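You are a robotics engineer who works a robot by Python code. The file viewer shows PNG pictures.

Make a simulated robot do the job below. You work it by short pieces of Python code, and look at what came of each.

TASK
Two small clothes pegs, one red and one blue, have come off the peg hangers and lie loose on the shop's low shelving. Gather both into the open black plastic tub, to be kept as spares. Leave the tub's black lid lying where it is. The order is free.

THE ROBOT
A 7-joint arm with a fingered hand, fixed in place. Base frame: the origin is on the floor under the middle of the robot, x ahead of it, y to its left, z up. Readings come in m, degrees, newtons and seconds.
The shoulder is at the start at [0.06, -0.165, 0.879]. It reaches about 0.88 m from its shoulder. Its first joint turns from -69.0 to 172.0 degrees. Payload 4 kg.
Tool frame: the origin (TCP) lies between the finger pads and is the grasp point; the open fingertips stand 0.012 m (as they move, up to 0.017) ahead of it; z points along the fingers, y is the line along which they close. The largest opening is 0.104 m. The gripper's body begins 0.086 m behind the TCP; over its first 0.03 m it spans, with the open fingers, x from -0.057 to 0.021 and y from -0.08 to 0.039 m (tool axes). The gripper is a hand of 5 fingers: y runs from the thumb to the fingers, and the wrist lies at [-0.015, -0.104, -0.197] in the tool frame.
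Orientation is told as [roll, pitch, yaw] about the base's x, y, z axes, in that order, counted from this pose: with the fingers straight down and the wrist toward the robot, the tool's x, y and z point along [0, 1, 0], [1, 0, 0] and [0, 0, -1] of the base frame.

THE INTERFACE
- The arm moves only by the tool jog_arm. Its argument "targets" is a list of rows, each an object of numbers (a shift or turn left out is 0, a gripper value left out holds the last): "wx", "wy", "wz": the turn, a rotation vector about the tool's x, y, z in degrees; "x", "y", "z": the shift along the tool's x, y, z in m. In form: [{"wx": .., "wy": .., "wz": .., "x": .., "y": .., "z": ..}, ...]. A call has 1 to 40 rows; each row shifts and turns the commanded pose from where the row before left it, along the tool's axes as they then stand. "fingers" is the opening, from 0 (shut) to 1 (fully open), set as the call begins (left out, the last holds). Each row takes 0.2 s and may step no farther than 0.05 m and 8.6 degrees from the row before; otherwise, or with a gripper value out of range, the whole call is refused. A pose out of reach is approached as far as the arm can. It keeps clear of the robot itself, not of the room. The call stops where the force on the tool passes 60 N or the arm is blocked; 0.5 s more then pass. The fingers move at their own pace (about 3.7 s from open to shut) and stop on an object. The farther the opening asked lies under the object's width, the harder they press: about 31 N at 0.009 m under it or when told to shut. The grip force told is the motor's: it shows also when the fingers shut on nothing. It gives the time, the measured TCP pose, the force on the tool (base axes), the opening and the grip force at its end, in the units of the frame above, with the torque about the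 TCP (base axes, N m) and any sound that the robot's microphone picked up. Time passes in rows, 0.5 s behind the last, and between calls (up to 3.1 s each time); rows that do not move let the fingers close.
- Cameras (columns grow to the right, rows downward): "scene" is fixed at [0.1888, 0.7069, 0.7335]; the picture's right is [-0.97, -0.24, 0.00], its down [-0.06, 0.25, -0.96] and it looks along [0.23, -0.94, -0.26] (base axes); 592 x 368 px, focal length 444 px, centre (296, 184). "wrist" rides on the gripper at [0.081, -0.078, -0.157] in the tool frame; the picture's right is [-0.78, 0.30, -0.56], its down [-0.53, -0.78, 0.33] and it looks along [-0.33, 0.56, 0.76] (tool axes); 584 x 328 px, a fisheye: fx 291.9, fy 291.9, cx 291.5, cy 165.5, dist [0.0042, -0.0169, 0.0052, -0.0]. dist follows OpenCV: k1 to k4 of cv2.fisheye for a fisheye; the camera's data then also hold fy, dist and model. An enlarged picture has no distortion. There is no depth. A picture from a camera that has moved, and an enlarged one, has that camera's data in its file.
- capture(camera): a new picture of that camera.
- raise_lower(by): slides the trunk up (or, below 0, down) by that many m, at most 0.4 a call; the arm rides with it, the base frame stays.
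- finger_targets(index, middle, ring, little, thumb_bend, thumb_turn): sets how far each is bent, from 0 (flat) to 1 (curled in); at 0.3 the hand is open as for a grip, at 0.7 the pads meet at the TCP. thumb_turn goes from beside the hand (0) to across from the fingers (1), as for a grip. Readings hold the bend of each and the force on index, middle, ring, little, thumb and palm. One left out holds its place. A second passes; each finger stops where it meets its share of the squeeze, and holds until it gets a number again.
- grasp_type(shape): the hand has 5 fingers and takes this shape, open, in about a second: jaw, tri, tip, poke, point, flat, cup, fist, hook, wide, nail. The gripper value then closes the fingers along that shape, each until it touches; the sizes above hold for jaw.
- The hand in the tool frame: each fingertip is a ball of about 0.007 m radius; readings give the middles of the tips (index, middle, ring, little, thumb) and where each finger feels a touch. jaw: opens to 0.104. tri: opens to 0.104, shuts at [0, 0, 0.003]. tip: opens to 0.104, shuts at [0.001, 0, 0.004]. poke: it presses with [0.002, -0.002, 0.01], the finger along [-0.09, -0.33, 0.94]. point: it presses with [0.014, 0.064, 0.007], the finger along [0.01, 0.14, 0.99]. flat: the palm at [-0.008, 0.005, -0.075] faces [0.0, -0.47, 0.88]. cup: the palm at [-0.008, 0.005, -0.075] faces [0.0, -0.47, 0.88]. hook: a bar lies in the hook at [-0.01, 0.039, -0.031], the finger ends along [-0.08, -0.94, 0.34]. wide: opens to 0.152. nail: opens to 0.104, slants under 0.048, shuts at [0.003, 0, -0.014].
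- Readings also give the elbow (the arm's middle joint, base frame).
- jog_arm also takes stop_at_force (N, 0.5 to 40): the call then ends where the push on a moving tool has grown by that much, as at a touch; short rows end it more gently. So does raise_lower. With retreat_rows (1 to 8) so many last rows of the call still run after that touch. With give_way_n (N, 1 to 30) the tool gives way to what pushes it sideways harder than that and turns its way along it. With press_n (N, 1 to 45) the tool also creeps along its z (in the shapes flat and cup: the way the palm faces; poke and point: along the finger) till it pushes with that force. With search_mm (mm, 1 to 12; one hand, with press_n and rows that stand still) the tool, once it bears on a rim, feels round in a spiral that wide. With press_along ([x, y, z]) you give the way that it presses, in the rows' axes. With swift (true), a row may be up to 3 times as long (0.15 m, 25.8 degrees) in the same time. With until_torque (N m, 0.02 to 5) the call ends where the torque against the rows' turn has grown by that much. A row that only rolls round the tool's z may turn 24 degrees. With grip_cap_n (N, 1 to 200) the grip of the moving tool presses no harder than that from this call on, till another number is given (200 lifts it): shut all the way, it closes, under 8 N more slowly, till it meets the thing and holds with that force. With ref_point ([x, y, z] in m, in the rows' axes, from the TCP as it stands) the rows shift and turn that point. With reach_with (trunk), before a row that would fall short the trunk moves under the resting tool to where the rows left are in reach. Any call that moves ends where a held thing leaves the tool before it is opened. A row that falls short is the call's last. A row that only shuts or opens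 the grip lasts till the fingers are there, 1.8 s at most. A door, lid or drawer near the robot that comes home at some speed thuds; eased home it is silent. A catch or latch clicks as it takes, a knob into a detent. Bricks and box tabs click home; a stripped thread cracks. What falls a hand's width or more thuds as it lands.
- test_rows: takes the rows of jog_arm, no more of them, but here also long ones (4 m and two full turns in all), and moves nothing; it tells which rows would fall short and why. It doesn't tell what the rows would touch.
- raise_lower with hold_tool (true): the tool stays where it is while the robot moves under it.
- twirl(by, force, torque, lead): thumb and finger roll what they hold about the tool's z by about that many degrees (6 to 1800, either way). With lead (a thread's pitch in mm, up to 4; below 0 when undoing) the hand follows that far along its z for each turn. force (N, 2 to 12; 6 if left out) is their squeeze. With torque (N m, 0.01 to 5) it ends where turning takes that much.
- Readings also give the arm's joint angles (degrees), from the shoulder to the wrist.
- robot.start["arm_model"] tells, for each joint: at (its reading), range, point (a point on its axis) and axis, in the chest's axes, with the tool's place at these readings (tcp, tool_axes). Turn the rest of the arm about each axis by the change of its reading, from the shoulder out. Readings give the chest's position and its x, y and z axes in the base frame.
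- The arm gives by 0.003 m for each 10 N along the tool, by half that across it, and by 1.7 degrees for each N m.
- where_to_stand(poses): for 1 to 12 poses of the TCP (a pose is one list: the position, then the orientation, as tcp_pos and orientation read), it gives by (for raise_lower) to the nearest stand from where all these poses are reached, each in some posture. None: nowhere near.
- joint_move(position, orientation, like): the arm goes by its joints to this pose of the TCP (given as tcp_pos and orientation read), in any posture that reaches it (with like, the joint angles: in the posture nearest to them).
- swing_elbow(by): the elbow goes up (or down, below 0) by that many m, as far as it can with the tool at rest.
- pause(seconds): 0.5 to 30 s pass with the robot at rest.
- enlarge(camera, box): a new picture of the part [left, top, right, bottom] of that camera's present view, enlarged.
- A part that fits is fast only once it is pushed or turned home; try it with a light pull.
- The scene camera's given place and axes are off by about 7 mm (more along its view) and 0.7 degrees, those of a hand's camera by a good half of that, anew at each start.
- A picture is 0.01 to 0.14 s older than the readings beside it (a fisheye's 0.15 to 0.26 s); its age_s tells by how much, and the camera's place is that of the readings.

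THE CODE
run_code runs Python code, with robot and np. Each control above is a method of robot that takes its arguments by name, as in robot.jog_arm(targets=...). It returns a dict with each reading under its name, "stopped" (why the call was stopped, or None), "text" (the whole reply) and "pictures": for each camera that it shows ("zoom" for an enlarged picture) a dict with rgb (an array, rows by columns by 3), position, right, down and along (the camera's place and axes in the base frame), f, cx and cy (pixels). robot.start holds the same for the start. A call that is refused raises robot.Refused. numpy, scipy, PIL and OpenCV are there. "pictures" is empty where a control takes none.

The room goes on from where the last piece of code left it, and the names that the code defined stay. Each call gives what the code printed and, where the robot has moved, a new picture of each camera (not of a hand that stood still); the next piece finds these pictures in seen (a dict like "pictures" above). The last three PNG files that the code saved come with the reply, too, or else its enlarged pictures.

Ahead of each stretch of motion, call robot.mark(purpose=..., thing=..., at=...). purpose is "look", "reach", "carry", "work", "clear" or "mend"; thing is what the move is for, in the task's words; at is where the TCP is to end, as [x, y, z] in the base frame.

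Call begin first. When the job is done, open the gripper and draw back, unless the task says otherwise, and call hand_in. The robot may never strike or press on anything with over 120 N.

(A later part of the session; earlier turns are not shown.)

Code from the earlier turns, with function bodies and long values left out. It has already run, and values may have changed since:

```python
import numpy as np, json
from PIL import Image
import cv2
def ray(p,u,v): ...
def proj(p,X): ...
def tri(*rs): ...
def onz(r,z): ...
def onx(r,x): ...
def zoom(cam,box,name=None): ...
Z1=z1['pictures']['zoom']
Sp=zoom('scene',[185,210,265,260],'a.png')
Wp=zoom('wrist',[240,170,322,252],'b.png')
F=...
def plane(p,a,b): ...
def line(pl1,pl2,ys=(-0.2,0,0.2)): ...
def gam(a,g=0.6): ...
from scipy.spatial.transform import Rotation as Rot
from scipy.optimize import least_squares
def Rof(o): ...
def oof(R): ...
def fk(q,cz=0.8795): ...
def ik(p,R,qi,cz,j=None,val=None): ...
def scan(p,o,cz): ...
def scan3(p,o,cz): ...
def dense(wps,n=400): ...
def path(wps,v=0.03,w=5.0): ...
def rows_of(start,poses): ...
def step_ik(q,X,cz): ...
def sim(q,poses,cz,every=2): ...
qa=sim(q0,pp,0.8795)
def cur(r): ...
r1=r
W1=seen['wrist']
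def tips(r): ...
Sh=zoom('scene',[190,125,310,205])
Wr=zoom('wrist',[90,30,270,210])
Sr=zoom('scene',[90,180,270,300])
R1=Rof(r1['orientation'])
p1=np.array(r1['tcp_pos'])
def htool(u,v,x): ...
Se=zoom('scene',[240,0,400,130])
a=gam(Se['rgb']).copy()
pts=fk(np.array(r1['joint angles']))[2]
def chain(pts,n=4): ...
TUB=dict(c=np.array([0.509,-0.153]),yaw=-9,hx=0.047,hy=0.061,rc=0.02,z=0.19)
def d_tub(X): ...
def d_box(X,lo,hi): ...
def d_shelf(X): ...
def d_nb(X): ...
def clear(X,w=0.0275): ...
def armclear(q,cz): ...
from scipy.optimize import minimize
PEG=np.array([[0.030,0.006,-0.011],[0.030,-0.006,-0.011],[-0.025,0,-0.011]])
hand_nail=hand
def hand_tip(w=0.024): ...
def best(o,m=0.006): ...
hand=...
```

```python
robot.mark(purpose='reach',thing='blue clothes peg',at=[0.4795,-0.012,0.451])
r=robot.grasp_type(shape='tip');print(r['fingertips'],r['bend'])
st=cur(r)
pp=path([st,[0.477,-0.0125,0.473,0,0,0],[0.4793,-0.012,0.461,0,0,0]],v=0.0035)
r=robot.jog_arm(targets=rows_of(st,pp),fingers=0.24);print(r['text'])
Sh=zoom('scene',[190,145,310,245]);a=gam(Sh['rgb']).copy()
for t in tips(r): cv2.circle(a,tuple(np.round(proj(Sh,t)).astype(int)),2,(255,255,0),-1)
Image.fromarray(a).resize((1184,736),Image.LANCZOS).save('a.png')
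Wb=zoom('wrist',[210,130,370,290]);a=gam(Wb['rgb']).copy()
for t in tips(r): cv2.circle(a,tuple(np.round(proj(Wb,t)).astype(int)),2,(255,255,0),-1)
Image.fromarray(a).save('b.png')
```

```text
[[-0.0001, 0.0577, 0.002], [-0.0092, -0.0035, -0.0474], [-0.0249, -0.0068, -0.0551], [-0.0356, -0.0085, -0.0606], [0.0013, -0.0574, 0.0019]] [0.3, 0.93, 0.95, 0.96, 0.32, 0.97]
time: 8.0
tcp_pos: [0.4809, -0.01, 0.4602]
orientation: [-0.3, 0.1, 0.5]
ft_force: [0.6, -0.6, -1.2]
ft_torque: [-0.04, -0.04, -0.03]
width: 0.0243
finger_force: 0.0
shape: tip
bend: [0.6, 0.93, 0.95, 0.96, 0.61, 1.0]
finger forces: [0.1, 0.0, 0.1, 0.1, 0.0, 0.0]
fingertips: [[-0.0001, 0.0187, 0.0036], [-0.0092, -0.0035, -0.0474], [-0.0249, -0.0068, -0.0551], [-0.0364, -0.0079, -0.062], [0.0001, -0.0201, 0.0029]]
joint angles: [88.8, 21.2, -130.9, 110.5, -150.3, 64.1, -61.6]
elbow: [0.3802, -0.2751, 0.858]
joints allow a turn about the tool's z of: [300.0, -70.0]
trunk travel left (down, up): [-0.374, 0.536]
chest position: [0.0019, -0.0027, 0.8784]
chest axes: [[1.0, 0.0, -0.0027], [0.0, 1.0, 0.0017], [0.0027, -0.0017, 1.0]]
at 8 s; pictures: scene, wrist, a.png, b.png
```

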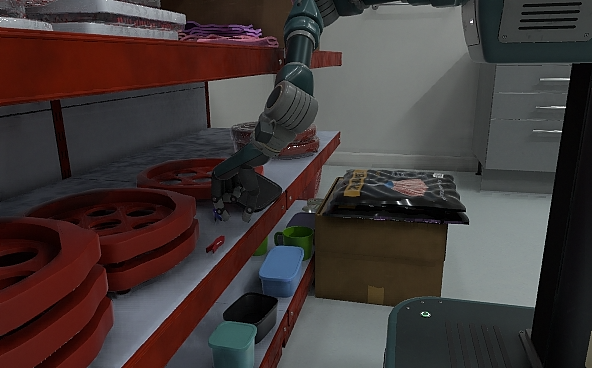

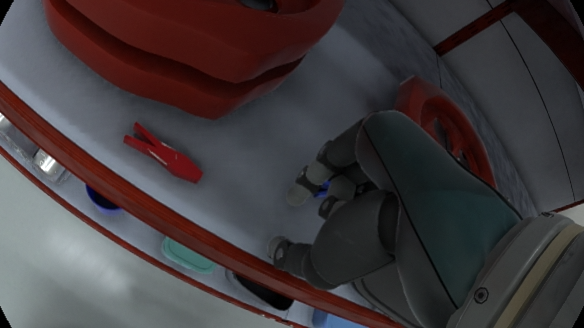

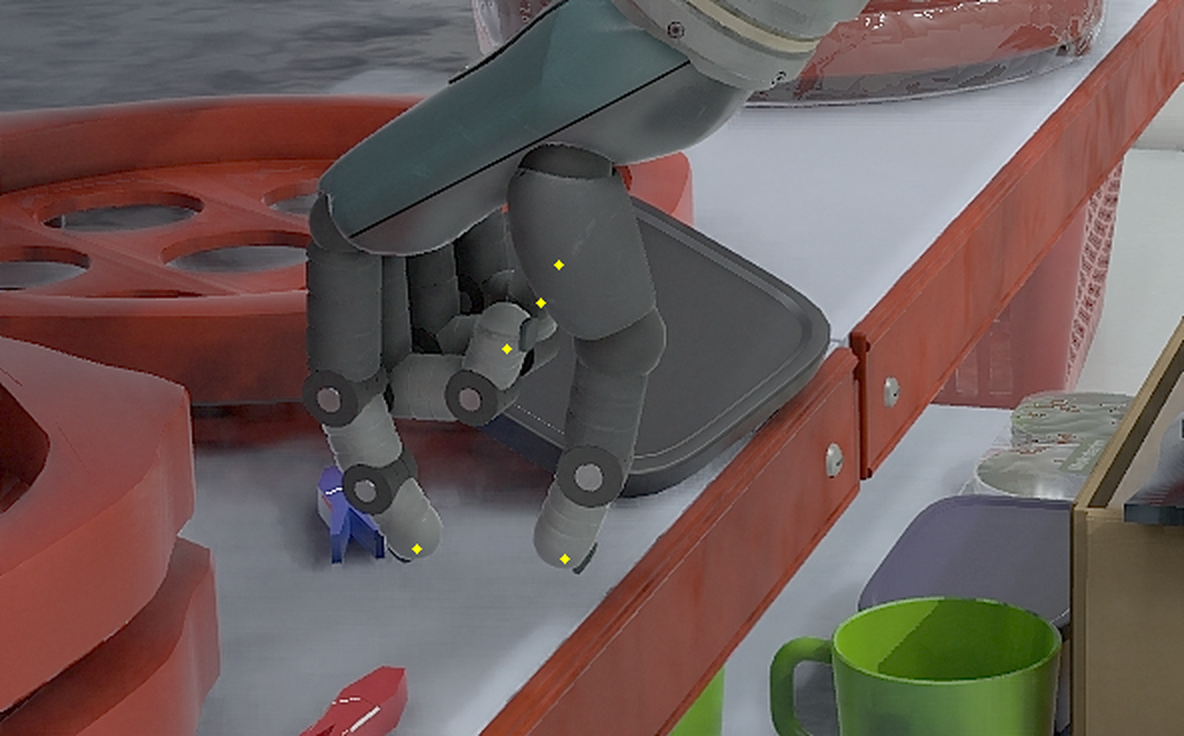

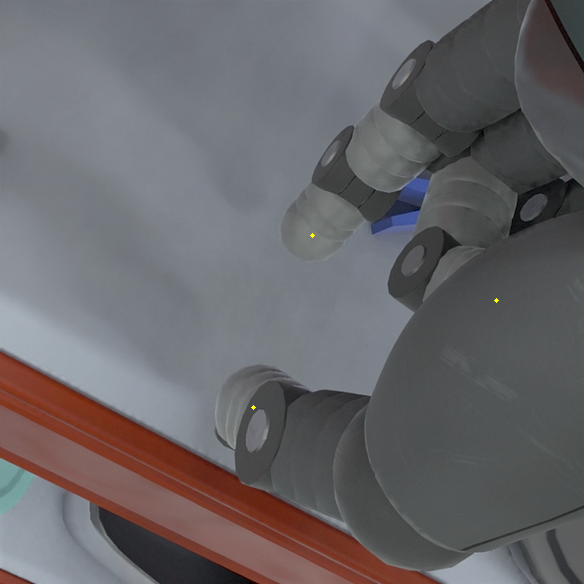

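```python
r2=r;W2=seen['wrist'];Sh2=Sh;Wb2=Wb
Sq=zoom('scene',[195,195,255,235]);Image.fromarray(gam(Sq['rgb'])).resize((1184,736),Image.LANCZOS).save('a.png')
Wq=zoom('wrist',[295,160,355,220]);Image.fromarray(gam(Wq['rgb'])).save('b.png')
Sz=zoom('scene',[170,150,330,270]);Image.fromarray(np.vstack([gam(Z1['rgb']),gam(Sz['rgb'])])).save('c.png')
print(tri(ray(Sh,379/2,558/2),ray(Wb,372,234)))
```

```text
(array([ 0.5182, -0.0316,  0.444 ]), [0.001452848940413321, 0.001452848940413168])
at 8 s; pictures: a.png, b.png, c.png
```

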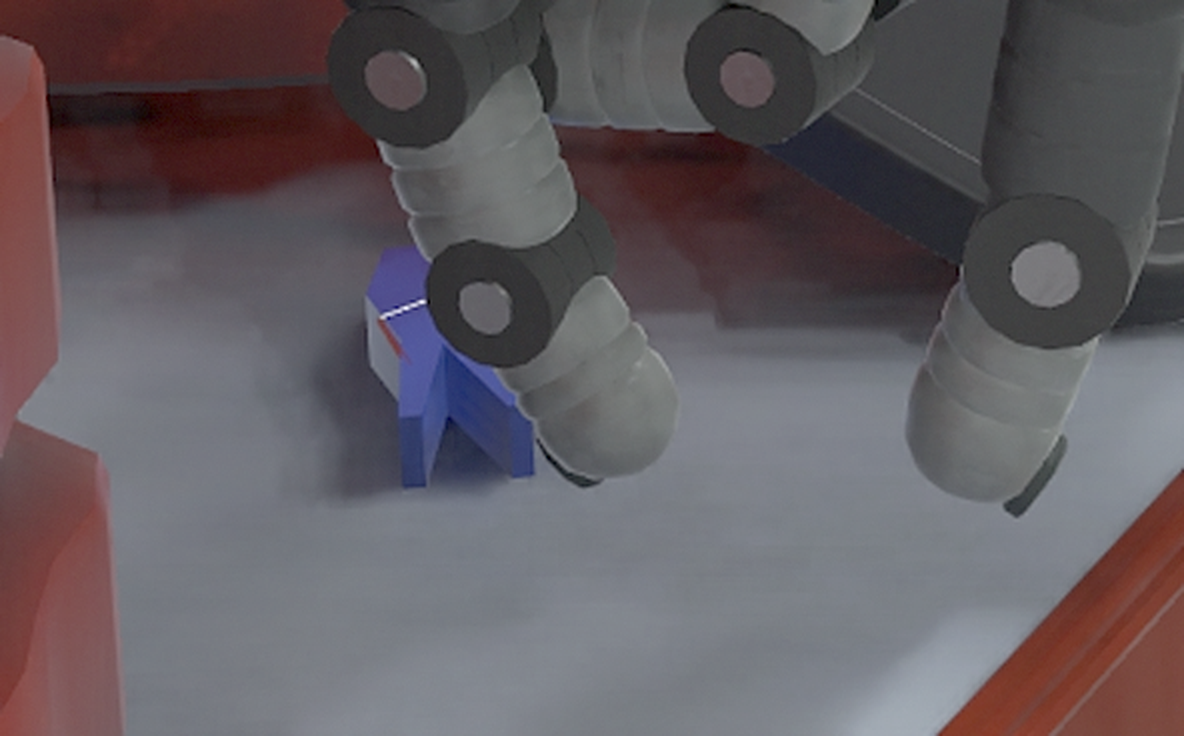

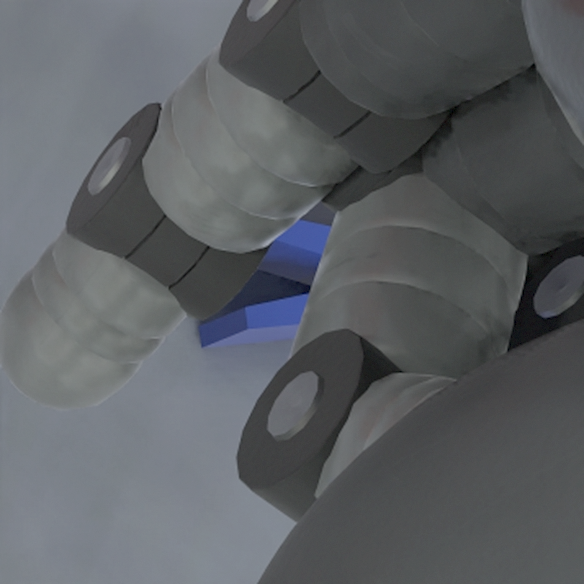

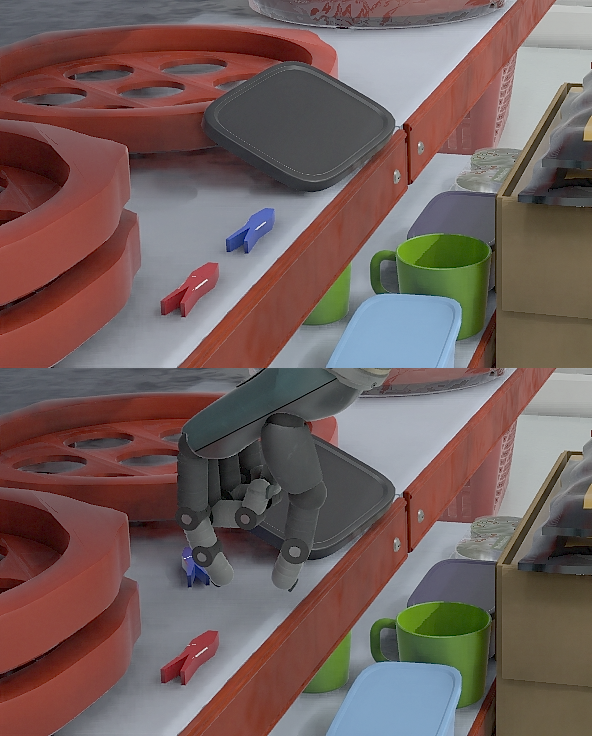

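```python
B={k:onz(ray(Sq,u/2,v/2),0.452) for k,(u,v) in dict(t1=(411,417),t2=(521,410),notch=(445,347),n1=(384,249),wide=(365,295)).items()}
for k,v in B.items():print(k,v)
print('bottoms',onz(ray(Sq,415/2,487/2),0.4435),onz(ray(Sq,523/2,476/2),0.4435))
print('tri',tri(ray(Sq,534/2,475/2),ray(Wq,202,347)),tri(ray(Sq,513/2,477/2),ray(Wq,198,324)),tri(ray(Sq,531/2,408/2),ray(Wq,247,328)))
print('wrist on z',[onz(ray(Wq,*q),0.452) for q in [(246,318),(307,309),(300,235),(328,240)]])
# lid: low edge on shelf, caddy bottom outline
print('lid low',[onz(ray(Z1,*q),0.444) for q in [(315,191),(345,175),(390,138)]])
print('lid far-left corner',[onz(ray(Z1,204,118),z) for z in (0.47,0.48,0.49)])
print('caddy2',[onz(ray(Z1,*q),0.453) for q in [(130,155),(180,150),(215,146)]])
Image.fromarray(gam(W2['rgb'])).resize((1752,984),Image.LANCZOS).save('c.png')
```

```text
t1 [ 0.5287 -0.0259  0.452 ]
t2 [ 0.5186 -0.0306  0.452 ]
notch [ 0.5343 -0.0471  0.452 ]
n1 [ 0.5541 -0.0759  0.452 ]
wide [ 0.5496 -0.0609  0.452 ]
bottoms [ 0.5297 -0.0281  0.4435] [ 0.5202 -0.0339  0.4435]
tri (array([ 0.517 , -0.0313,  0.4444]), [0.0008065937214085476, 0.0008065937214084789]) (array([ 0.5189, -0.0299,  0.4446]), [0.0006678187780743316, 0.0006678187780744083]) (array([ 0.5172, -0.0314,  0.4518]), [0.0006954949368484468, 0.0006954949368484366])
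wrist on z [array([ 0.5172, -0.0307,  0.452 ]), array([ 0.5225, -0.0376,  0.452 ]), array([ 0.53  , -0.0342,  0.452 ]), array([ 0.5317, -0.0378,  0.452 ])]
lid low [array([ 0.4716, -0.0967,  0.444 ]), array([ 0.4628, -0.1336,  0.444 ]), array([ 0.4572, -0.2256,  0.444 ])]
lid far-left corner [array([ 0.575 , -0.1577,  0.47  ]), array([ 0.5603, -0.1249,  0.48  ]), array([ 0.5457, -0.0921,  0.49  ])]
caddy2 [array([ 0.6117, -0.1138,  0.453 ]), array([ 0.5831, -0.1329,  0.453 ]), array([ 0.5632, -0.1478,  0.453 ])]
at 8 s; pictures: c.png
```

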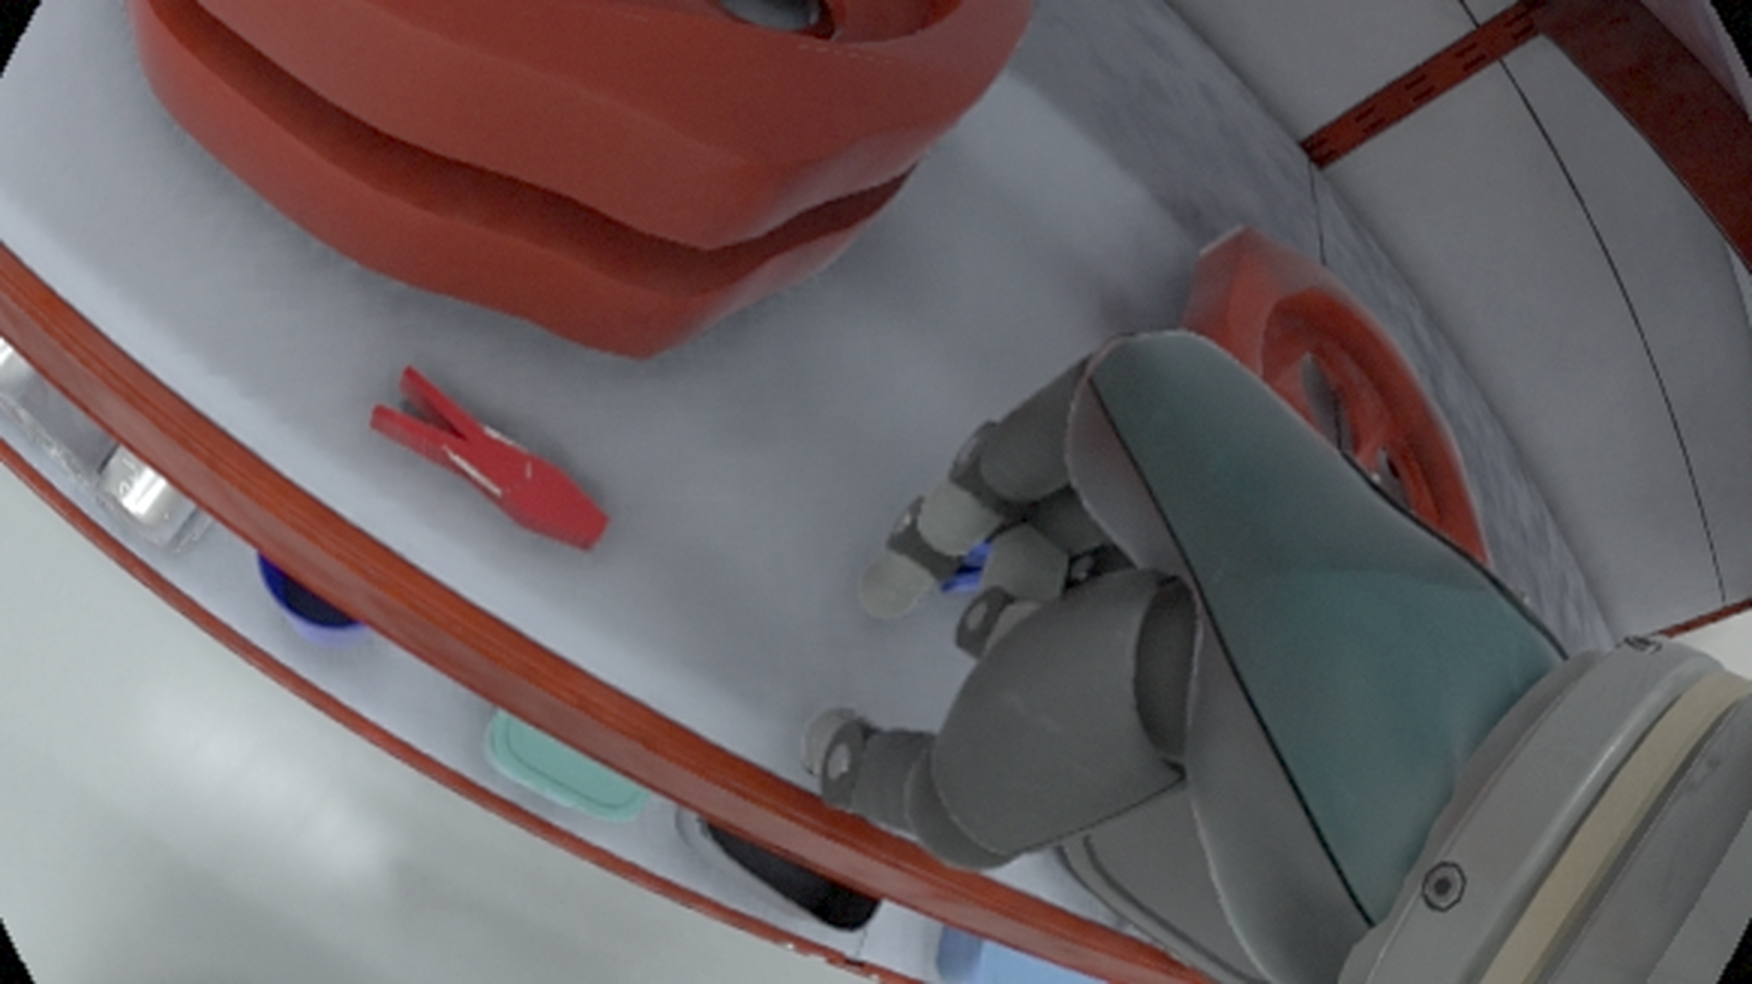

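```python
hand=hand_tip;PEG[:,2]=0.006
def simc(q,poses,cz,every=2):
    for i,X in enumerate(poses):
        c=cz if np.isscalar(cz) else cz[i]
        q=step_ik(q,X,c)
        if i%every==0 or i==len(poses)-1: print(np.round(X[:3],3),np.round(X[3:]),np.round(q),'el',np.round(fk(q,c)[2][3],3),'clr',np.round(clear(X,0.024),3),np.round(armclear(q,c),3))
    return q
q2=np.array(r2['joint angles']);st=cur(r2)
X1=np.array([0.495,-0.022,0.482,-8,0,8])
q=simc(q2,path([st,X1]),0.8785)
print('trunk');n=11
q=simc(q,[X1]*n,np.linspace(0.85,0.55,n))
print('in');Xg=np.array([0.538,-0.054,0.451,-20,0,28])
qg=simc(q,path([X1,[0.535,-0.052,0.472,-20,0,28],Xg]),0.55)
print('tub')
qt=simc(qg,path([Xg,[0.53,-0.05,0.475,-20,0,26],[0.43,-0.06,0.48,-10,-5,0],[0.365,-0.09,0.43,-5,-10,-15],[0.365,-0.13,0.30,0,-16,-30],[0.44,-0.15,0.228,0,-24,-38],[0.51,-0.155,0.205,0,-22,-39],[0.516,-0.158,0.162,1,-15,-40]]),0.55,1)
```

```text
[ 0.482 -0.011  0.463] [-1.  0.  1.] [  89.   21. -131.  110. -149.   63.  -63.] el [ 0.382 -0.273  0.863] clr [0.272 0.01  0.244] 0.014
[ 0.49  -0.018  0.475] [-5.  0.  5.] [  93.   20. -133.  110. -147.   63.  -69.] el [ 0.384 -0.268  0.881] clr [0.281 0.017 0.255] 0.011
[ 0.495 -0.022  0.482] [-8.  0.  8.] [  94.   20. -133.  110. -146.   62.  -72.] el [ 0.385 -0.265  0.891] clr [0.287 0.011 0.263] 0.009
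trunk
[ 0.495 -0.022  0.482] [-8.  0.  8.] [  98.   21. -132.  113. -142.   63.  -73.] el [ 0.382 -0.271  0.884] clr [0.287 0.011 0.263] 0.011
[ 0.495 -0.022  0.482] [-8.  0.  8.] [ 106.   23. -130.  118. -134.   64.  -77.] el [ 0.37  -0.282  0.869] clr [0.287 0.011 0.263] 0.015
[ 0.495 -0.022  0.482] [-8.  0.  8.] [ 114.   25. -127.  121. -125.   64.  -83.] el [ 0.352 -0.293  0.85 ] clr [0.287 0.011 0.263] 0.018
[ 0.495 -0.022  0.482] [-8.  0.  8.] [ 122.   27. -123.  121. -115.   65.  -89.] el [ 0.329 -0.303  0.826] clr [0.287 0.011 0.263] 0.02
[ 0.495 -0.022  0.482] [-8.  0.  8.] [ 128.   29. -120.  120. -105.   66.  -97.] el [ 0.306 -0.311  0.794] clr [0.287 0.011 0.263] 0.021
[ 0.495 -0.022  0.482] [-8.  0.  8.] [ 134.   30. -116.  117.  -95.   69. -104.] el [ 0.285 -0.317  0.756] clr [0.287 0.011 0.263] 0.021
in
[ 0.497 -0.024  0.482] [-9.  0.  9.] [ 134.   30. -116.  116.  -96.   69. -106.] el [ 0.285 -0.318  0.755] clr [0.287 0.009 0.263] 0.019
[ 0.508 -0.032  0.482] [-13.   0.  16.] [ 133.   31. -117.  116.  -97.   67. -115.] el [ 0.285 -0.323  0.751] clr [0.284 0.003 0.262] 0.013
[ 0.522 -0.043  0.479] [-17.   0.  23.] [ 133.   32. -118.  115. -100.   64. -124.] el [ 0.284 -0.33   0.746] clr [ 0.28  -0.001  0.26 ] 0.009
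[ 0.537 -0.053  0.46 ] [-20.   0.  28.] [ 130.   33. -120.  115. -104.   61. -129.] el [ 0.29  -0.336  0.734] clr [0.26  0.007 0.241] 0.018
[ 0.538 -0.054  0.451] [-20.   0.  28.] [ 130.   33. -120.  115. -106.   60. -128.] el [ 0.292 -0.336  0.73 ] clr [ 0.251 -0.003  0.232] 0.024
tub
[ 0.536 -0.052  0.461] [-20.   0.  27.] [ 131.   33. -120.  115. -104.   61. -128.] el [ 0.29  -0.334  0.735] clr [0.261 0.007 0.241] 0.018
[ 0.528 -0.05   0.475] [-20.  -0.  25.] [ 133.   32. -119.  115. -102.   64. -126.] el [ 0.285 -0.331  0.744] clr [0.275 0.002 0.256] 0.012
[ 0.51  -0.051  0.478] [-19.  -1.  21.] [ 134.   32. -118.  118. -101.   67. -120.] el [ 0.279 -0.331  0.75 ] clr [0.277 0.013 0.258] 0.024
[ 0.493 -0.052  0.479] [-17.  -1.  16.] [ 135.   33. -118.  121. -101.   69. -113.] el [ 0.274 -0.333  0.755] clr [0.278 0.025 0.259] 0.037
[ 0.477 -0.054  0.479] [-15.  -2.  12.] [ 137.   33. -118.  124. -100.   71. -106.] el [ 0.268 -0.335  0.759] clr [0.279 0.026 0.26 ] 0.052
[ 0.461 -0.056  0.48 ] [-13.  -3.   8.] [ 138.   33. -117.  127. -100.   73. -100.] el [ 0.263 -0.337  0.763] clr [0.281 0.026 0.26 ] 0.069
[ 0.444 -0.058  0.48 ] [-11.  -4.   3.] [ 139.   34. -117.  130.  -99.   76.  -93.] el [ 0.257 -0.338  0.767] clr [0.282 0.028 0.262] 0.086
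[ 0.426 -0.061  0.48 ] [-10.  -5.  -1.] [ 141.   34. -116.  134.  -98.   78.  -86.] el [ 0.251 -0.338  0.772] clr [0.283 0.028 0.262] 0.106
[ 0.404 -0.067  0.472] [-8. -7. -5.] [ 142.   34. -116.  138.  -98.   80.  -77.] el [ 0.246 -0.338  0.776] clr [0.278 0.029 0.257] 0.13
[ 0.381 -0.076  0.457] [-7. -8. -9.] [ 142.   33. -116.  144.  -99.   83.  -67.] el [ 0.247 -0.334  0.779] clr [0.267 0.038 0.247] 0.145
[ 0.366 -0.087  0.437] [ -5. -10. -14.] [ 141.   31. -118.  149. -102.   85.  -56.] el [ 0.255 -0.326  0.778] clr [0.252 0.045 0.233] 0.144
[ 0.365 -0.097  0.412] [ -4. -11. -18.] [ 138.   29. -122.  151. -108.   87.  -46.] el [ 0.272 -0.315  0.77 ] clr [0.229 0.043 0.212] 0.126
[ 0.365 -0.106  0.385] [ -3. -12. -21.] [ 133.   27. -126.  152. -114.   90.  -37.] el [ 0.295 -0.302  0.755] clr [0.204 0.043 0.19 ] 0.103
[ 0.365 -0.114  0.357] [ -1. -13. -24.] [ 128.   24. -131.  152. -121.   93.  -29.] el [ 0.318 -0.289  0.735] clr [0.179 0.045 0.169] 0.08
[ 0.365 -0.122  0.329] [ -0. -14. -27.] [ 122.   21. -136.  152. -126.   96.  -22.] el [ 0.34  -0.274  0.709] clr [0.154 0.048 0.149] 0.058
[ 0.365 -0.13   0.302] [ -0. -16. -30.] [ 116.   18. -140.  150. -131.  100.  -15.] el [ 0.361 -0.258  0.679] clr [0.13  0.057 0.134] 0.041
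[ 0.375 -0.137  0.276] [  0. -18. -33.] [ 110.   16. -143.  146. -133.  103.  -11.] el [ 0.375 -0.244  0.651] clr [0.105 0.057 0.118] 0.041
[ 0.395 -0.142  0.257] [  0. -21. -35.] [ 107.   14. -145.  140. -135.  103.  -10.] el [ 0.382 -0.237  0.632] clr [0.077 0.053 0.101] 0.049
[ 0.418 -0.147  0.24 ] [  0. -23. -37.] [ 105.   13. -147.  135. -136.  102.  -11.] el [ 0.386 -0.233  0.621] clr [0.052 0.054 0.083] 0.056
[ 0.443 -0.15   0.227] [  0. -24. -38.] [ 104.   13. -148.  129. -137.  100.  -13.] el [ 0.387 -0.233  0.614] clr [0.033 0.051 0.067] 0.061
[ 0.471 -0.152  0.219] [  0. -24. -38.] [ 104.   14. -148.  124. -137.   95.  -16.] el [ 0.386 -0.236  0.615] clr [0.01  0.038 0.056] 0.049
[ 0.499 -0.154  0.212] [  0. -23. -39.] [ 104.   15. -148.  119. -137.   90.  -20.] el [ 0.386 -0.24   0.616] clr [0.012 0.035 0.053] 0.032
[ 0.514 -0.156  0.191] [  0. -20. -39.] [ 102.   16. -148.  114. -138.   85.  -22.] el [ 0.386 -0.245  0.604] clr [0.011 0.033 0.05 ] 0.017
[ 0.516 -0.158  0.171] [  1. -17. -40.] [ 101.   17. -148.  112. -138.   81.  -23.] el [ 0.386 -0.252  0.595] clr [0.007 0.033 0.049] 0.012
[ 0.516 -0.158  0.162] [  1. -15. -40.] [ 100.   17. -148.  111. -139.   79.  -23.] el [ 0.386 -0.256  0.59 ] clr [0.006 0.034 0.049] 0.01
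at 8 s; pictures: none, as the robot has not moved
```

```python
robot.mark(purpose='reach',thing='blue clothes peg',at=[0.538,-0.054,0.451])
st=cur(r2);X1=np.array([0.497,-0.024,0.478,-14,-4,7])
pp=path([st,[0.486,-0.014,0.472,-5,-2,2],X1],v=0.012,w=4)
simc(q2,pp,0.8785)
r=robot.jog_arm(targets=rows_of(st,pp));print(r['stopped'],cur(r),r['joint angles'],r['elbow'],r['ft_force'])
r=robot.raise_lower(by=-0.32,hold_tool=True);print(r['text'])
Sq=zoom('scene',[190,180,280,240]);Image.fromarray(gam(Sq['rgb'])).resize((1184,736),Image.LANCZOS).save('a.png')
Wq=zoom('wrist',[230,140,350,260]);Image.fromarray(gam(Wq['rgb'])).save('b.png')
```

```text
[ 0.482 -0.011  0.464] [-1. -1.  1.] [  89.   21. -131.  110. -150.   65.  -62.] el [ 0.383 -0.271  0.862] clr [0.274 0.011 0.245] 0.015
[ 0.489 -0.016  0.474] [-7. -3.  3.] [  91.   18. -132.  111. -148.   68.  -65.] el [ 0.388 -0.257  0.874] clr [0.281 0.021 0.255] 0.014
[ 0.496 -0.023  0.478] [-13.  -4.   6.] [  93.   16. -134.  110. -148.   70.  -69.] el [ 0.391 -0.244  0.881] clr [0.282 0.024 0.258] 0.012
[ 0.497 -0.024  0.478] [-14.  -4.   7.] [  93.   15. -134.  110. -148.   71.  -69.] el [ 0.392 -0.241  0.882] clr [0.281 0.024 0.258] 0.012
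None [0.4963, -0.0246, 0.477, -14.1, -3.9, 6.9] [92.8, 15.3, -134.2, 109.8, -147.6, 71.3, -69.5] [0.3941, -0.2384, 0.8824] [-0.1, -0.6, 0.6]
time: 14.7
tcp_pos: [0.4973, -0.0252, 0.4776]
orientation: [-13.9, -3.9, 6.8]
ft_force: [0.1, -0.2, 0.3]
ft_torque: [-0.01, 0.0, 0.01]
width: 0.0243
finger_force: 0.1
shape: tip
bend: [0.6, 0.93, 0.95, 0.96, 0.61, 1.0]
finger forces: [0.0, 0.0, 0.0, 0.0, 0.0, 0.1]
fingertips: [[-0.0001, 0.0187, 0.0036], [-0.0092, -0.0035, -0.0474], [-0.0249, -0.0068, -0.0551], [-0.0364, -0.0079, -0.062], [0.0001, -0.0201, 0.0029]]
joint angles: [131.4, 26.8, -114.4, 119.2, -103.3, 75.6, -98.5]
elbow: [0.2996, -0.3034, 0.7619]
trunk travel left (down, up): [-0.054, 0.856]
chest position: [0.0012, -0.0009, 0.5599]
chest axes: [[1.0, 0.0, -0.0023], [0.0, 1.0, 0.0017], [0.0023, -0.0017, 1.0]]
at 15 s; pictures: scene, wrist, a.png, b.png
```

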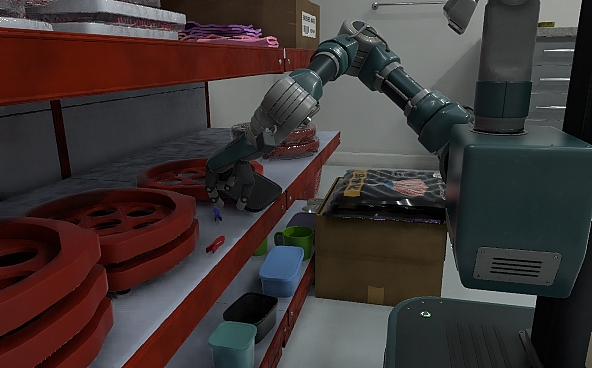

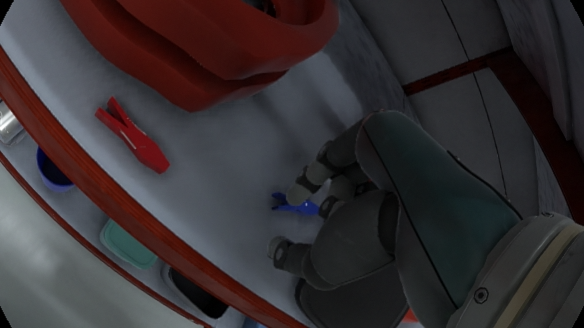

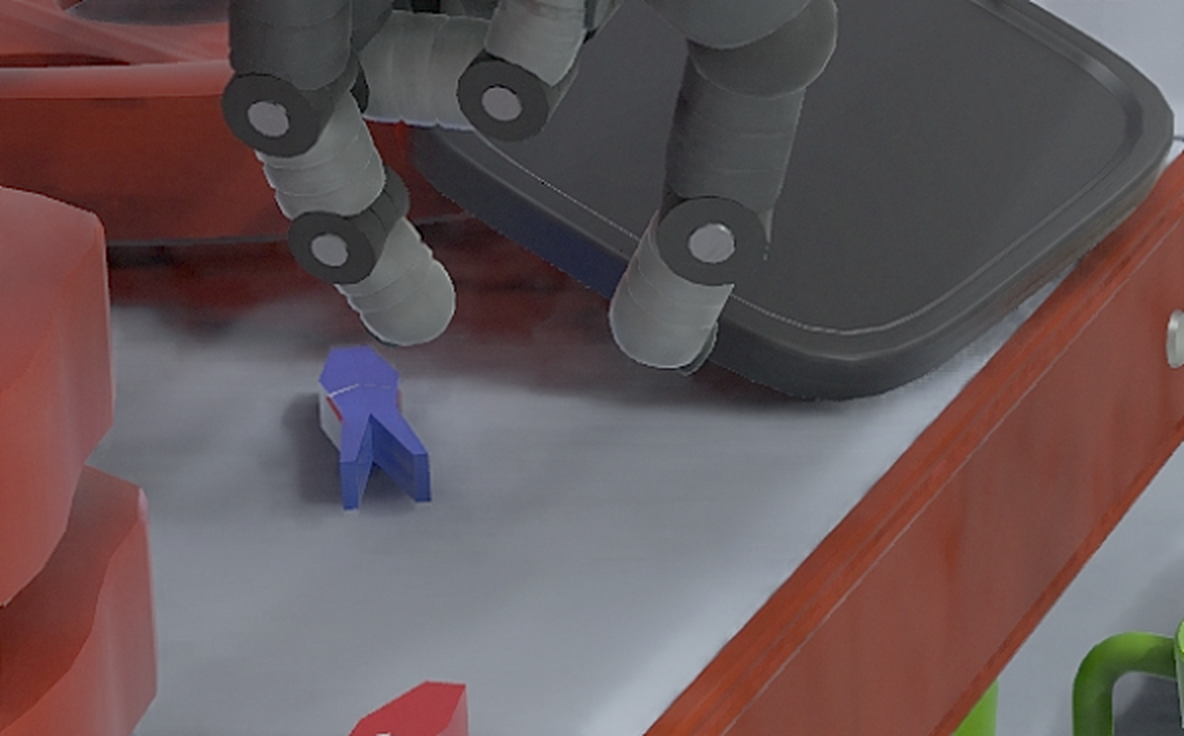

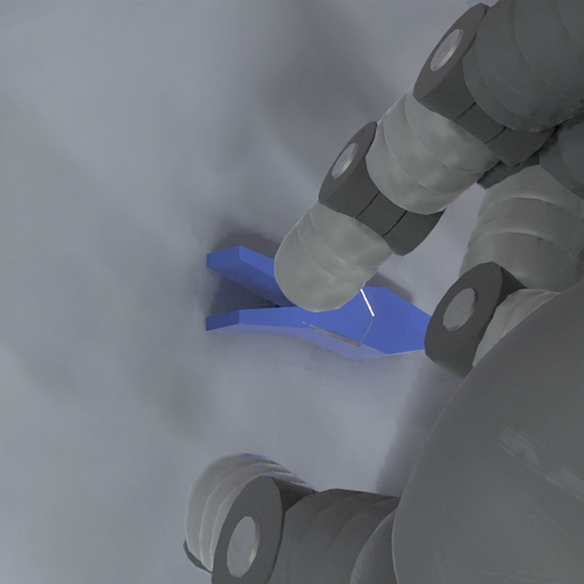

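```python
r3=r;q3=np.array(r['joint angles']);CZ=0.56
for k,(a,b) in dict(t1=((349,462),(240,253)),t2=((421,456),(238,316)),t1b=((350,509),(207,262)),t2b=((423,501),(207,323)),w1=((319,381),(380,287)),w2=((398,374),(386,353)),spring=((360,386),(374,316))).items():
    print(k,tri(ray(Sq,a[0]/2,a[1]/2),ray(Wq,*b)))
def swing(q,X,cz,dz):
    z=fk(q,cz)[2][3][2]+dz;R=Rof(X[3:])
    def f(q):
        a,B,p=fk(q,cz);return np.r_[(a-X[:3])*10,Rot.from_matrix(B@R.T).as_rotvec(),p[3][2]-z]
    return least_squares(f,q).x
st=np.array(cur(r3))
q=swing(q3,st,CZ,-0.09);print(q)
Xg=np.array([0.5385,-0.0535,0.450,-24,0,23])
qg=simc(q,path([st,[0.530,-0.048,0.472,-24,-4,20],[0.5385,-0.0535,0.459,-24,0,23],Xg],v=0.012),CZ)
print('tub')
tubwp=[[0.43,-0.055,0.475,-14,-3,-5],[0.375,-0.075,0.425,-6,-4,-28],[0.375,-0.11,0.31,0,-10,-38],[0.44,-0.145,0.235,2,-20,-40],[0.508,-0.155,0.212,2,-20,-40],[0.516,-0.157,0.162,3,-14,-40]]
qt=simc(qg,path([Xg,[0.53,-0.052,0.468,-24,-3,21]]+tubwp),CZ,1)
```

```text
t1 (array([ 0.5288, -0.0271,  0.4513]), [0.0004720863880326546, 0.0004720863880328237])
t2 (array([ 0.5189, -0.032 ,  0.4515]), [0.0004797639914522646, 0.0004797639914522433])
t1b (array([ 0.5288, -0.027 ,  0.4435]), [0.0006742846675980667, 0.0006742846675979969])
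t2b (array([ 0.519 , -0.032 ,  0.4441]), [0.0004959742557876755, 0.0004959742557876233])
w1 (array([ 0.5481, -0.0595,  0.452 ]), [0.0007735158395090532, 0.0007735158395091432])
w2 (array([ 0.5377, -0.0666,  0.4519]), [0.0005736479250306491, 0.0005736479250306006])
spring (array([ 0.542 , -0.0609,  0.4514]), [0.00042108395940945395, 0.0004210839594095838])
[ 111.6886   31.4561  -93.7492  119.1174 -112.6476   92.6093 -104.5328]
[ 0.5   -0.027  0.478] [-15.  -4.   8.] [ 112.   31.  -94.  119. -113.   92. -106.] el [ 0.339 -0.325  0.671] clr [0.28  0.023 0.257] 0.038
[ 0.514 -0.037  0.476] [-21.  -4.  14.] [ 112.   32.  -96.  118. -116.   90. -114.] el [ 0.337 -0.327  0.672] clr [0.277 0.022 0.256] 0.035
[ 0.532 -0.049  0.471] [-24.  -4.  21.] [ 112.   35.  -98.  117. -118.   85. -123.] el [ 0.331 -0.341  0.665] clr [0.27  0.017 0.251] 0.031
[ 0.538 -0.054  0.454] [-24.   0.  23.] [ 110.   35.  -99.  115. -117.   83. -128.] el [ 0.334 -0.342  0.658] clr [0.254 0.    0.235] 0.031
[ 0.538 -0.054  0.45 ] [-24.   0.  23.] [ 110.   35.  -99.  115. -117.   83. -128.] el [ 0.334 -0.342  0.656] clr [ 0.25  -0.004  0.231] 0.034
tub
[ 0.536 -0.053  0.459] [-24.  -2.  22.] [ 111.   35.  -98.  116. -118.   83. -126.] el [ 0.332 -0.343  0.66 ] clr [0.258 0.006 0.24 ] 0.032
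[ 0.525 -0.052  0.469] [-24.  -3.  20.] [ 112.   35.  -98.  118. -118.   86. -122.] el [ 0.331 -0.342  0.666] clr [0.268 0.015 0.249] 0.034
[ 0.505 -0.052  0.472] [-23.  -3.  15.] [ 113.   34.  -97.  121. -116.   91. -116.] el [ 0.331 -0.339  0.671] clr [0.271 0.018 0.252] 0.043
[ 0.487 -0.053  0.473] [-21.  -3.  11.] [ 113.   34.  -96.  123. -114.   94. -110.] el [ 0.33  -0.337  0.674] clr [0.273 0.019 0.253] 0.054
[ 0.47  -0.053  0.474] [-19.  -3.   6.] [ 114.   34.  -95.  125. -111.   97. -104.] el [ 0.33  -0.336  0.677] clr [0.275 0.02  0.254] 0.06
[ 0.453 -0.054  0.475] [-17.  -3.   2.] [ 114.   33.  -94.  127. -109.  100.  -97.] el [ 0.33  -0.335  0.679] clr [0.276 0.022 0.256] 0.064
[ 0.438 -0.055  0.475] [-15.  -3.  -2.] [ 114.   33.  -93.  129. -107.  103.  -91.] el [ 0.33  -0.333  0.681] clr [0.277 0.023 0.257] 0.067
[ 0.424 -0.056  0.474] [-13.  -3.  -7.] [ 114.   33.  -92.  130. -104.  105.  -85.] el [ 0.331 -0.331  0.683] clr [0.277 0.022 0.256] 0.069
[ 0.411 -0.058  0.47 ] [-12.  -3. -11.] [ 114.   32.  -92.  132. -102.  107.  -78.] el [ 0.332 -0.328  0.682] clr [0.274 0.022 0.253] 0.068
[ 0.399 -0.061  0.462] [-10.  -3. -16.] [ 114.   32.  -92.  134. -101.  109.  -71.] el [ 0.334 -0.326  0.68 ] clr [0.268 0.025 0.247] 0.066
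[ 0.387 -0.065  0.451] [ -9.  -3. -20.] [ 113.   31.  -93.  136. -100.  111.  -63.] el [ 0.337 -0.324  0.676] clr [0.26  0.029 0.239] 0.064
[ 0.378 -0.07   0.438] [ -7.  -4. -25.] [ 111.   31.  -94.  138. -100.  112.  -56.] el [ 0.341 -0.323  0.67 ] clr [0.249 0.032 0.228] 0.063
[ 0.375 -0.078  0.417] [ -5.  -4. -29.] [ 109.   31.  -96.  140. -102.  113.  -49.] el [ 0.344 -0.325  0.658] clr [0.23 0.03 0.21] 0.064
[ 0.375 -0.086  0.39 ] [ -4.  -5. -33.] [ 106.   32. -101.  142. -108.  113.  -43.] el [ 0.348 -0.327  0.641] clr [0.204 0.03  0.186] 0.069
[ 0.375 -0.094  0.362] [ -2.  -7. -35.] [ 103.   32. -105.  143. -114.  113.  -38.] el [ 0.353 -0.326  0.623] clr [0.179 0.032 0.163] 0.076
[ 0.375 -0.102  0.335] [ -1.  -8. -37.] [ 100.   31. -110.  143. -120.  113.  -34.] el [ 0.357 -0.325  0.604] clr [0.154 0.035 0.142] 0.087
[ 0.375 -0.111  0.308] [  0. -10. -38.] [  96.   31. -116.  143. -128.  114.  -30.] el [ 0.36  -0.324  0.585] clr [0.13  0.04  0.124] 0.1
[ 0.385 -0.122  0.283] [  1. -13. -39.] [  94.   30. -121.  141. -135.  114.  -28.] el [ 0.362 -0.322  0.57 ] clr [0.105 0.04  0.109] 0.094
[ 0.402 -0.131  0.263] [  2. -17. -40.] [  92.   30. -126.  138. -141.  114.  -27.] el [ 0.363 -0.32   0.56 ] clr [0.079 0.04  0.091] 0.081
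[ 0.423 -0.14   0.246] [  2. -19. -40.] [  91.   30. -129.  133. -146.  112.  -28.] el [ 0.363 -0.32   0.554] clr [0.054 0.046 0.076] 0.07
[ 0.447 -0.147  0.232] [  2. -20. -40.] [  91.   30. -131.  128. -148.  107.  -30.] el [ 0.362 -0.322  0.553] clr [0.035 0.032 0.063] 0.061
[ 0.475 -0.151  0.225] [  2. -20. -40.] [  92.   30. -131.  124. -149.  103.  -33.] el [ 0.361 -0.324  0.556] clr [0.016 0.019 0.056] 0.05
[ 0.502 -0.154  0.217] [  2. -20. -40.] [  92.   30. -131.  118. -149.   98.  -35.] el [ 0.362 -0.323  0.556] clr [0.019 0.022 0.056] 0.035
[ 0.514 -0.156  0.192] [  2. -18. -40.] [  89.   30. -131.  114. -150.   94.  -36.] el [ 0.361 -0.322  0.545] clr [0.011 0.03  0.052] 0.027
[ 0.516 -0.157  0.172] [  3. -15. -40.] [  88.   31. -131.  112. -151.   90.  -36.] el [ 0.359 -0.325  0.536] clr [0.008 0.032 0.051] 0.023
[ 0.516 -0.157  0.162] [  3. -14. -40.] [  87.   31. -131.  111. -151.   88.  -36.] el [ 0.358 -0.326  0.532] clr [0.005 0.034 0.051] 0.022
at 15 s; pictures: none, as the robot has not moved
```

```python
robot.mark(purpose='reach',thing='blue clothes peg',at=[0.538,-0.0545,0.451])
r=robot.swing_elbow(by=-0.08);print(r['stopped'],cur(r),r['joint angles'],r['elbow'])
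def brief(r): print(r['stopped'],cur(r),'q',r['joint angles'],'el',r['elbow'],'F',r['ft_force'],'w',r['width'],r['finger_force'],r['finger forces'])
def go(r,wps,v=0.03,w=5,**k):
    st=cur(r);r=robot.jog_arm(targets=rows_of(st,path([st]+list(wps),v,w)),**k);brief(r);return r
def look(r,sbox,wbox=[220,140,360,280]):
    global Sq,Wq
    Sq=zoom('scene',sbox);a=gam(Sq['rgb']).copy()
    for t in tips(r)[[0,4]]: cv2.circle(a,tuple(np.round(proj(Sq,t)).astype(int)),1,(255,255,0),-1)
    Image.fromarray(a).resize((1184,736),Image.LANCZOS).save('a.png')
    Wq=zoom('wrist',wbox);a=gam(Wq['rgb']).copy()
    for t in tips(r)[[0,4]]: cv2.circle(a,tuple(np.round(proj(Wq,t)).astype(int)),2,(255,255,0),-1)
    Image.fromarray(a).save('b.png')
r=go(r,[[0.532,-0.050,0.472,-24,-3,21],[0.5378,-0.0545,0.458,-24,0,25]],v=0.012)
look(r,[185,180,275,240])
```

```text
None [0.4965, -0.0246, 0.4773, -13.9, -3.8, 6.8] [114.8, 30.9, -96.3, 119.2, -110.9, 90.9, -103.4] [0.3342, -0.3199, 0.684]
None [0.5377, -0.0549, 0.4597, -24.4, -0.2, 24.9] q [113.4, 35.2, -100.8, 115.8, -115.5, 80.4, -129.2] el [0.3274, -0.3454, 0.667] F [-0.8, 0.1, -0.3] w 0.0243 0.2 [0.0, 0.0, 0.1, 0.1, 0.0, 0.0]
at 18 s; pictures: scene, wrist, a.png, b.png
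```

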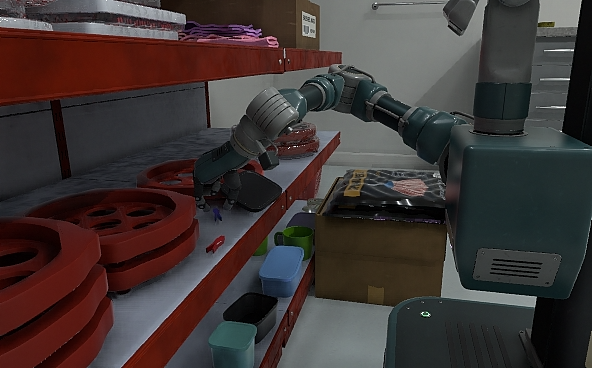

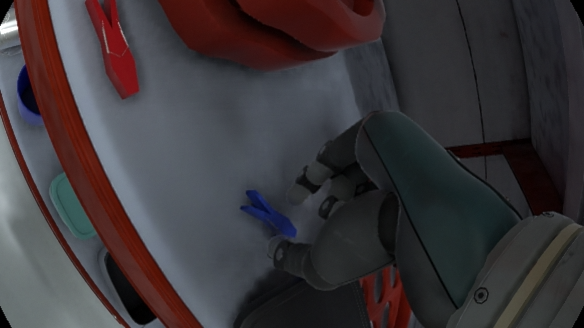

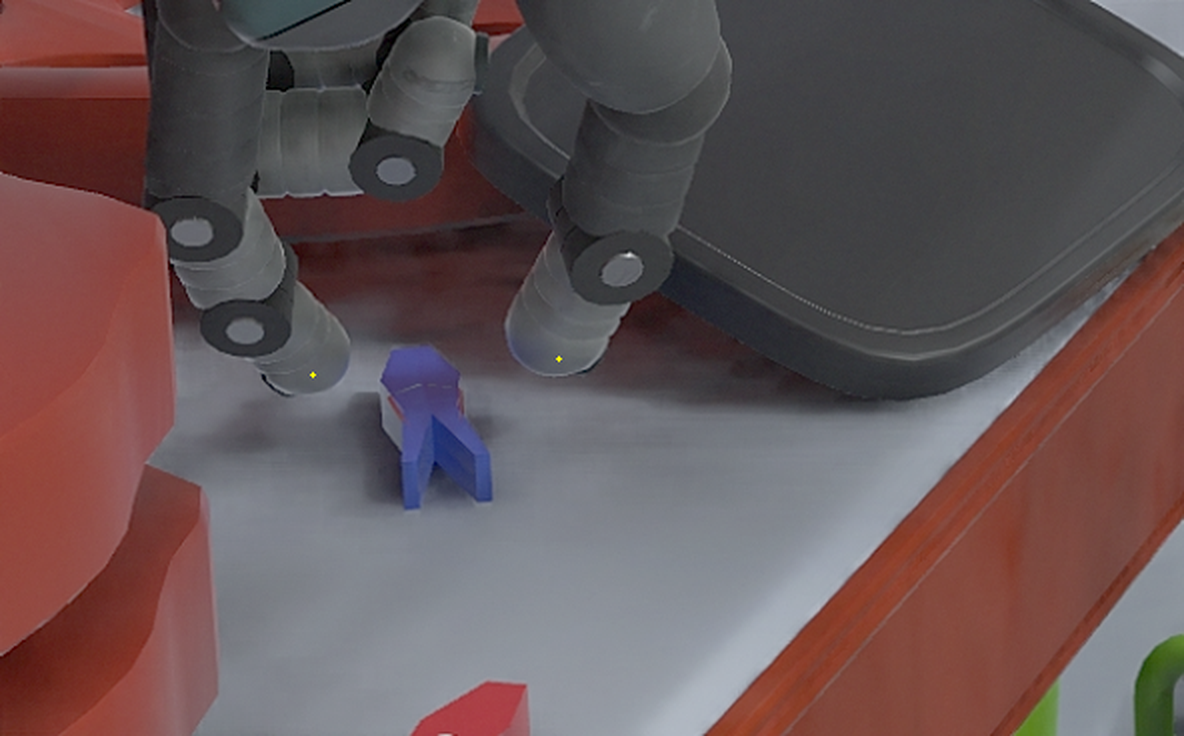

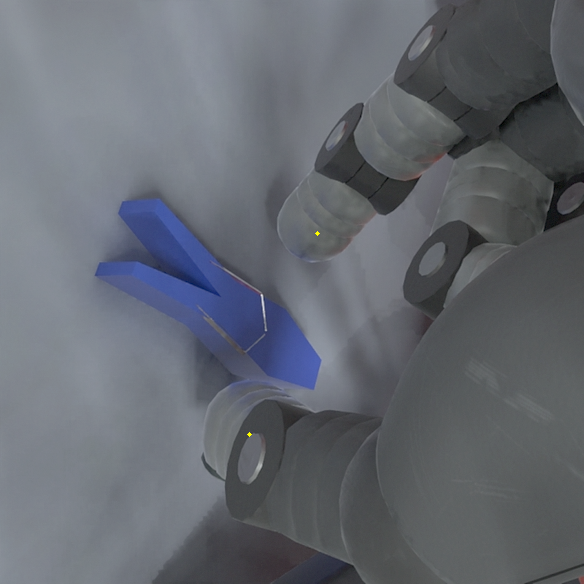

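```python
def vrows(r,d,n):
    v=Rof(r['orientation']).T@np.array(d,float);return [dict(x=float(v[0]),y=float(v[1]),z=float(v[2]))]*n
def downv(r): return [float(x) for x in Rof(r['orientation']).T@[0,0,-1.]]
r=robot.jog_arm(targets=vrows(r,[0,0,-0.0015],11),stop_at_force=2.0);print(r['text'])
if r['stopped']:
    r=robot.jog_arm(targets=[dict(z=0.0)]*6,fingers=0.0,grip_cap_n=6,press_n=2,press_along=downv(r));print(r['text'])
look(r,[185,180,275,240])
```

```text
time: 19.7
tcp_pos: [0.5389, -0.0545, 0.4506]
orientation: [-24.4, -0.1, 25.0]
ft_force: [0.5, 0.1, 1.8]
ft_torque: [-0.04, 0.04, 0.0]
width: 0.0252
finger_force: 0.3
shape: tip
bend: [0.6, 0.93, 0.95, 0.96, 0.6, 1.0]
finger forces: [0.0, 0.1, 0.0, 0.0, 1.1, 0.1]
fingertips: [[-0.0001, 0.0187, 0.0036], [-0.0092, -0.0035, -0.0474], [-0.0249, -0.0068, -0.0551], [-0.0364, -0.0079, -0.062], [-0.0004, -0.0209, 0.003]]
touch: [-, -, -, -, [0.0033, -0.0243, 0.0119]]
joint angles: [112.5, 35.0, -101.4, 116.0, -116.7, 80.1, -128.5]
elbow: [0.3291, -0.3419, 0.6664]
joints allow a turn about the tool's z of: [320.0, -30.0]
trunk travel left (down, up): [-0.053, 0.857]
chest position: [0.0007, -0.0013, 0.5584]
chest axes: [[1.0, 0.0, -0.0024], [0.0, 1.0, 0.002], [0.0024, -0.002, 1.0]]
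stopped in row 8: the force on the tool changed by as much as was asked; the commanded pose now lies on the row's line, as far along as the tool got
time: 22.4
tcp_pos: [0.5385, -0.0555, 0.4509]
orientation: [-24.4, -0.2, 25.0]
ft_force: [-0.1, -0.1, 1.7]
mean force: [0.17, -0.07, 2.15]
ft_torque: [-0.02, -0.01, -0.03]
width: 0.0032
finger_force: 2.7
shape: tip
bend: [0.67, 0.98, 0.99, 1.0, 0.67, 1.0]
finger forces: [3.8, 0.0, 0.0, 0.0, 3.3, 0.0]
fingertips: [[0.0007, 0.0079, 0.0047], [-0.0079, -0.0044, -0.0545], [-0.0236, -0.0065, -0.0608], [-0.037, -0.0063, -0.0668], [-0.0003, -0.0121, 0.0029]]
touch: [[0.001, 0.0053, 0.0062], -, -, -, [0.0007, -0.0067, 0.005]]
joint angles: [112.5, 35.1, -101.3, 116.1, -116.6, 80.1, -128.5]
elbow: [0.3307, -0.3421, 0.6653]
joints allow a turn about the tool's z of: [320.0, -30.0]
trunk travel left (down, up): [-0.053, 0.857]
chest position: [0.0006, -0.0013, 0.5585]
chest axes: [[1.0, 0.0, -0.0023], [0.0, 1.0, 0.002], [0.0023, -0.002, 1.0]]
at 22 s; pictures: scene, wrist, a.png, b.png
```

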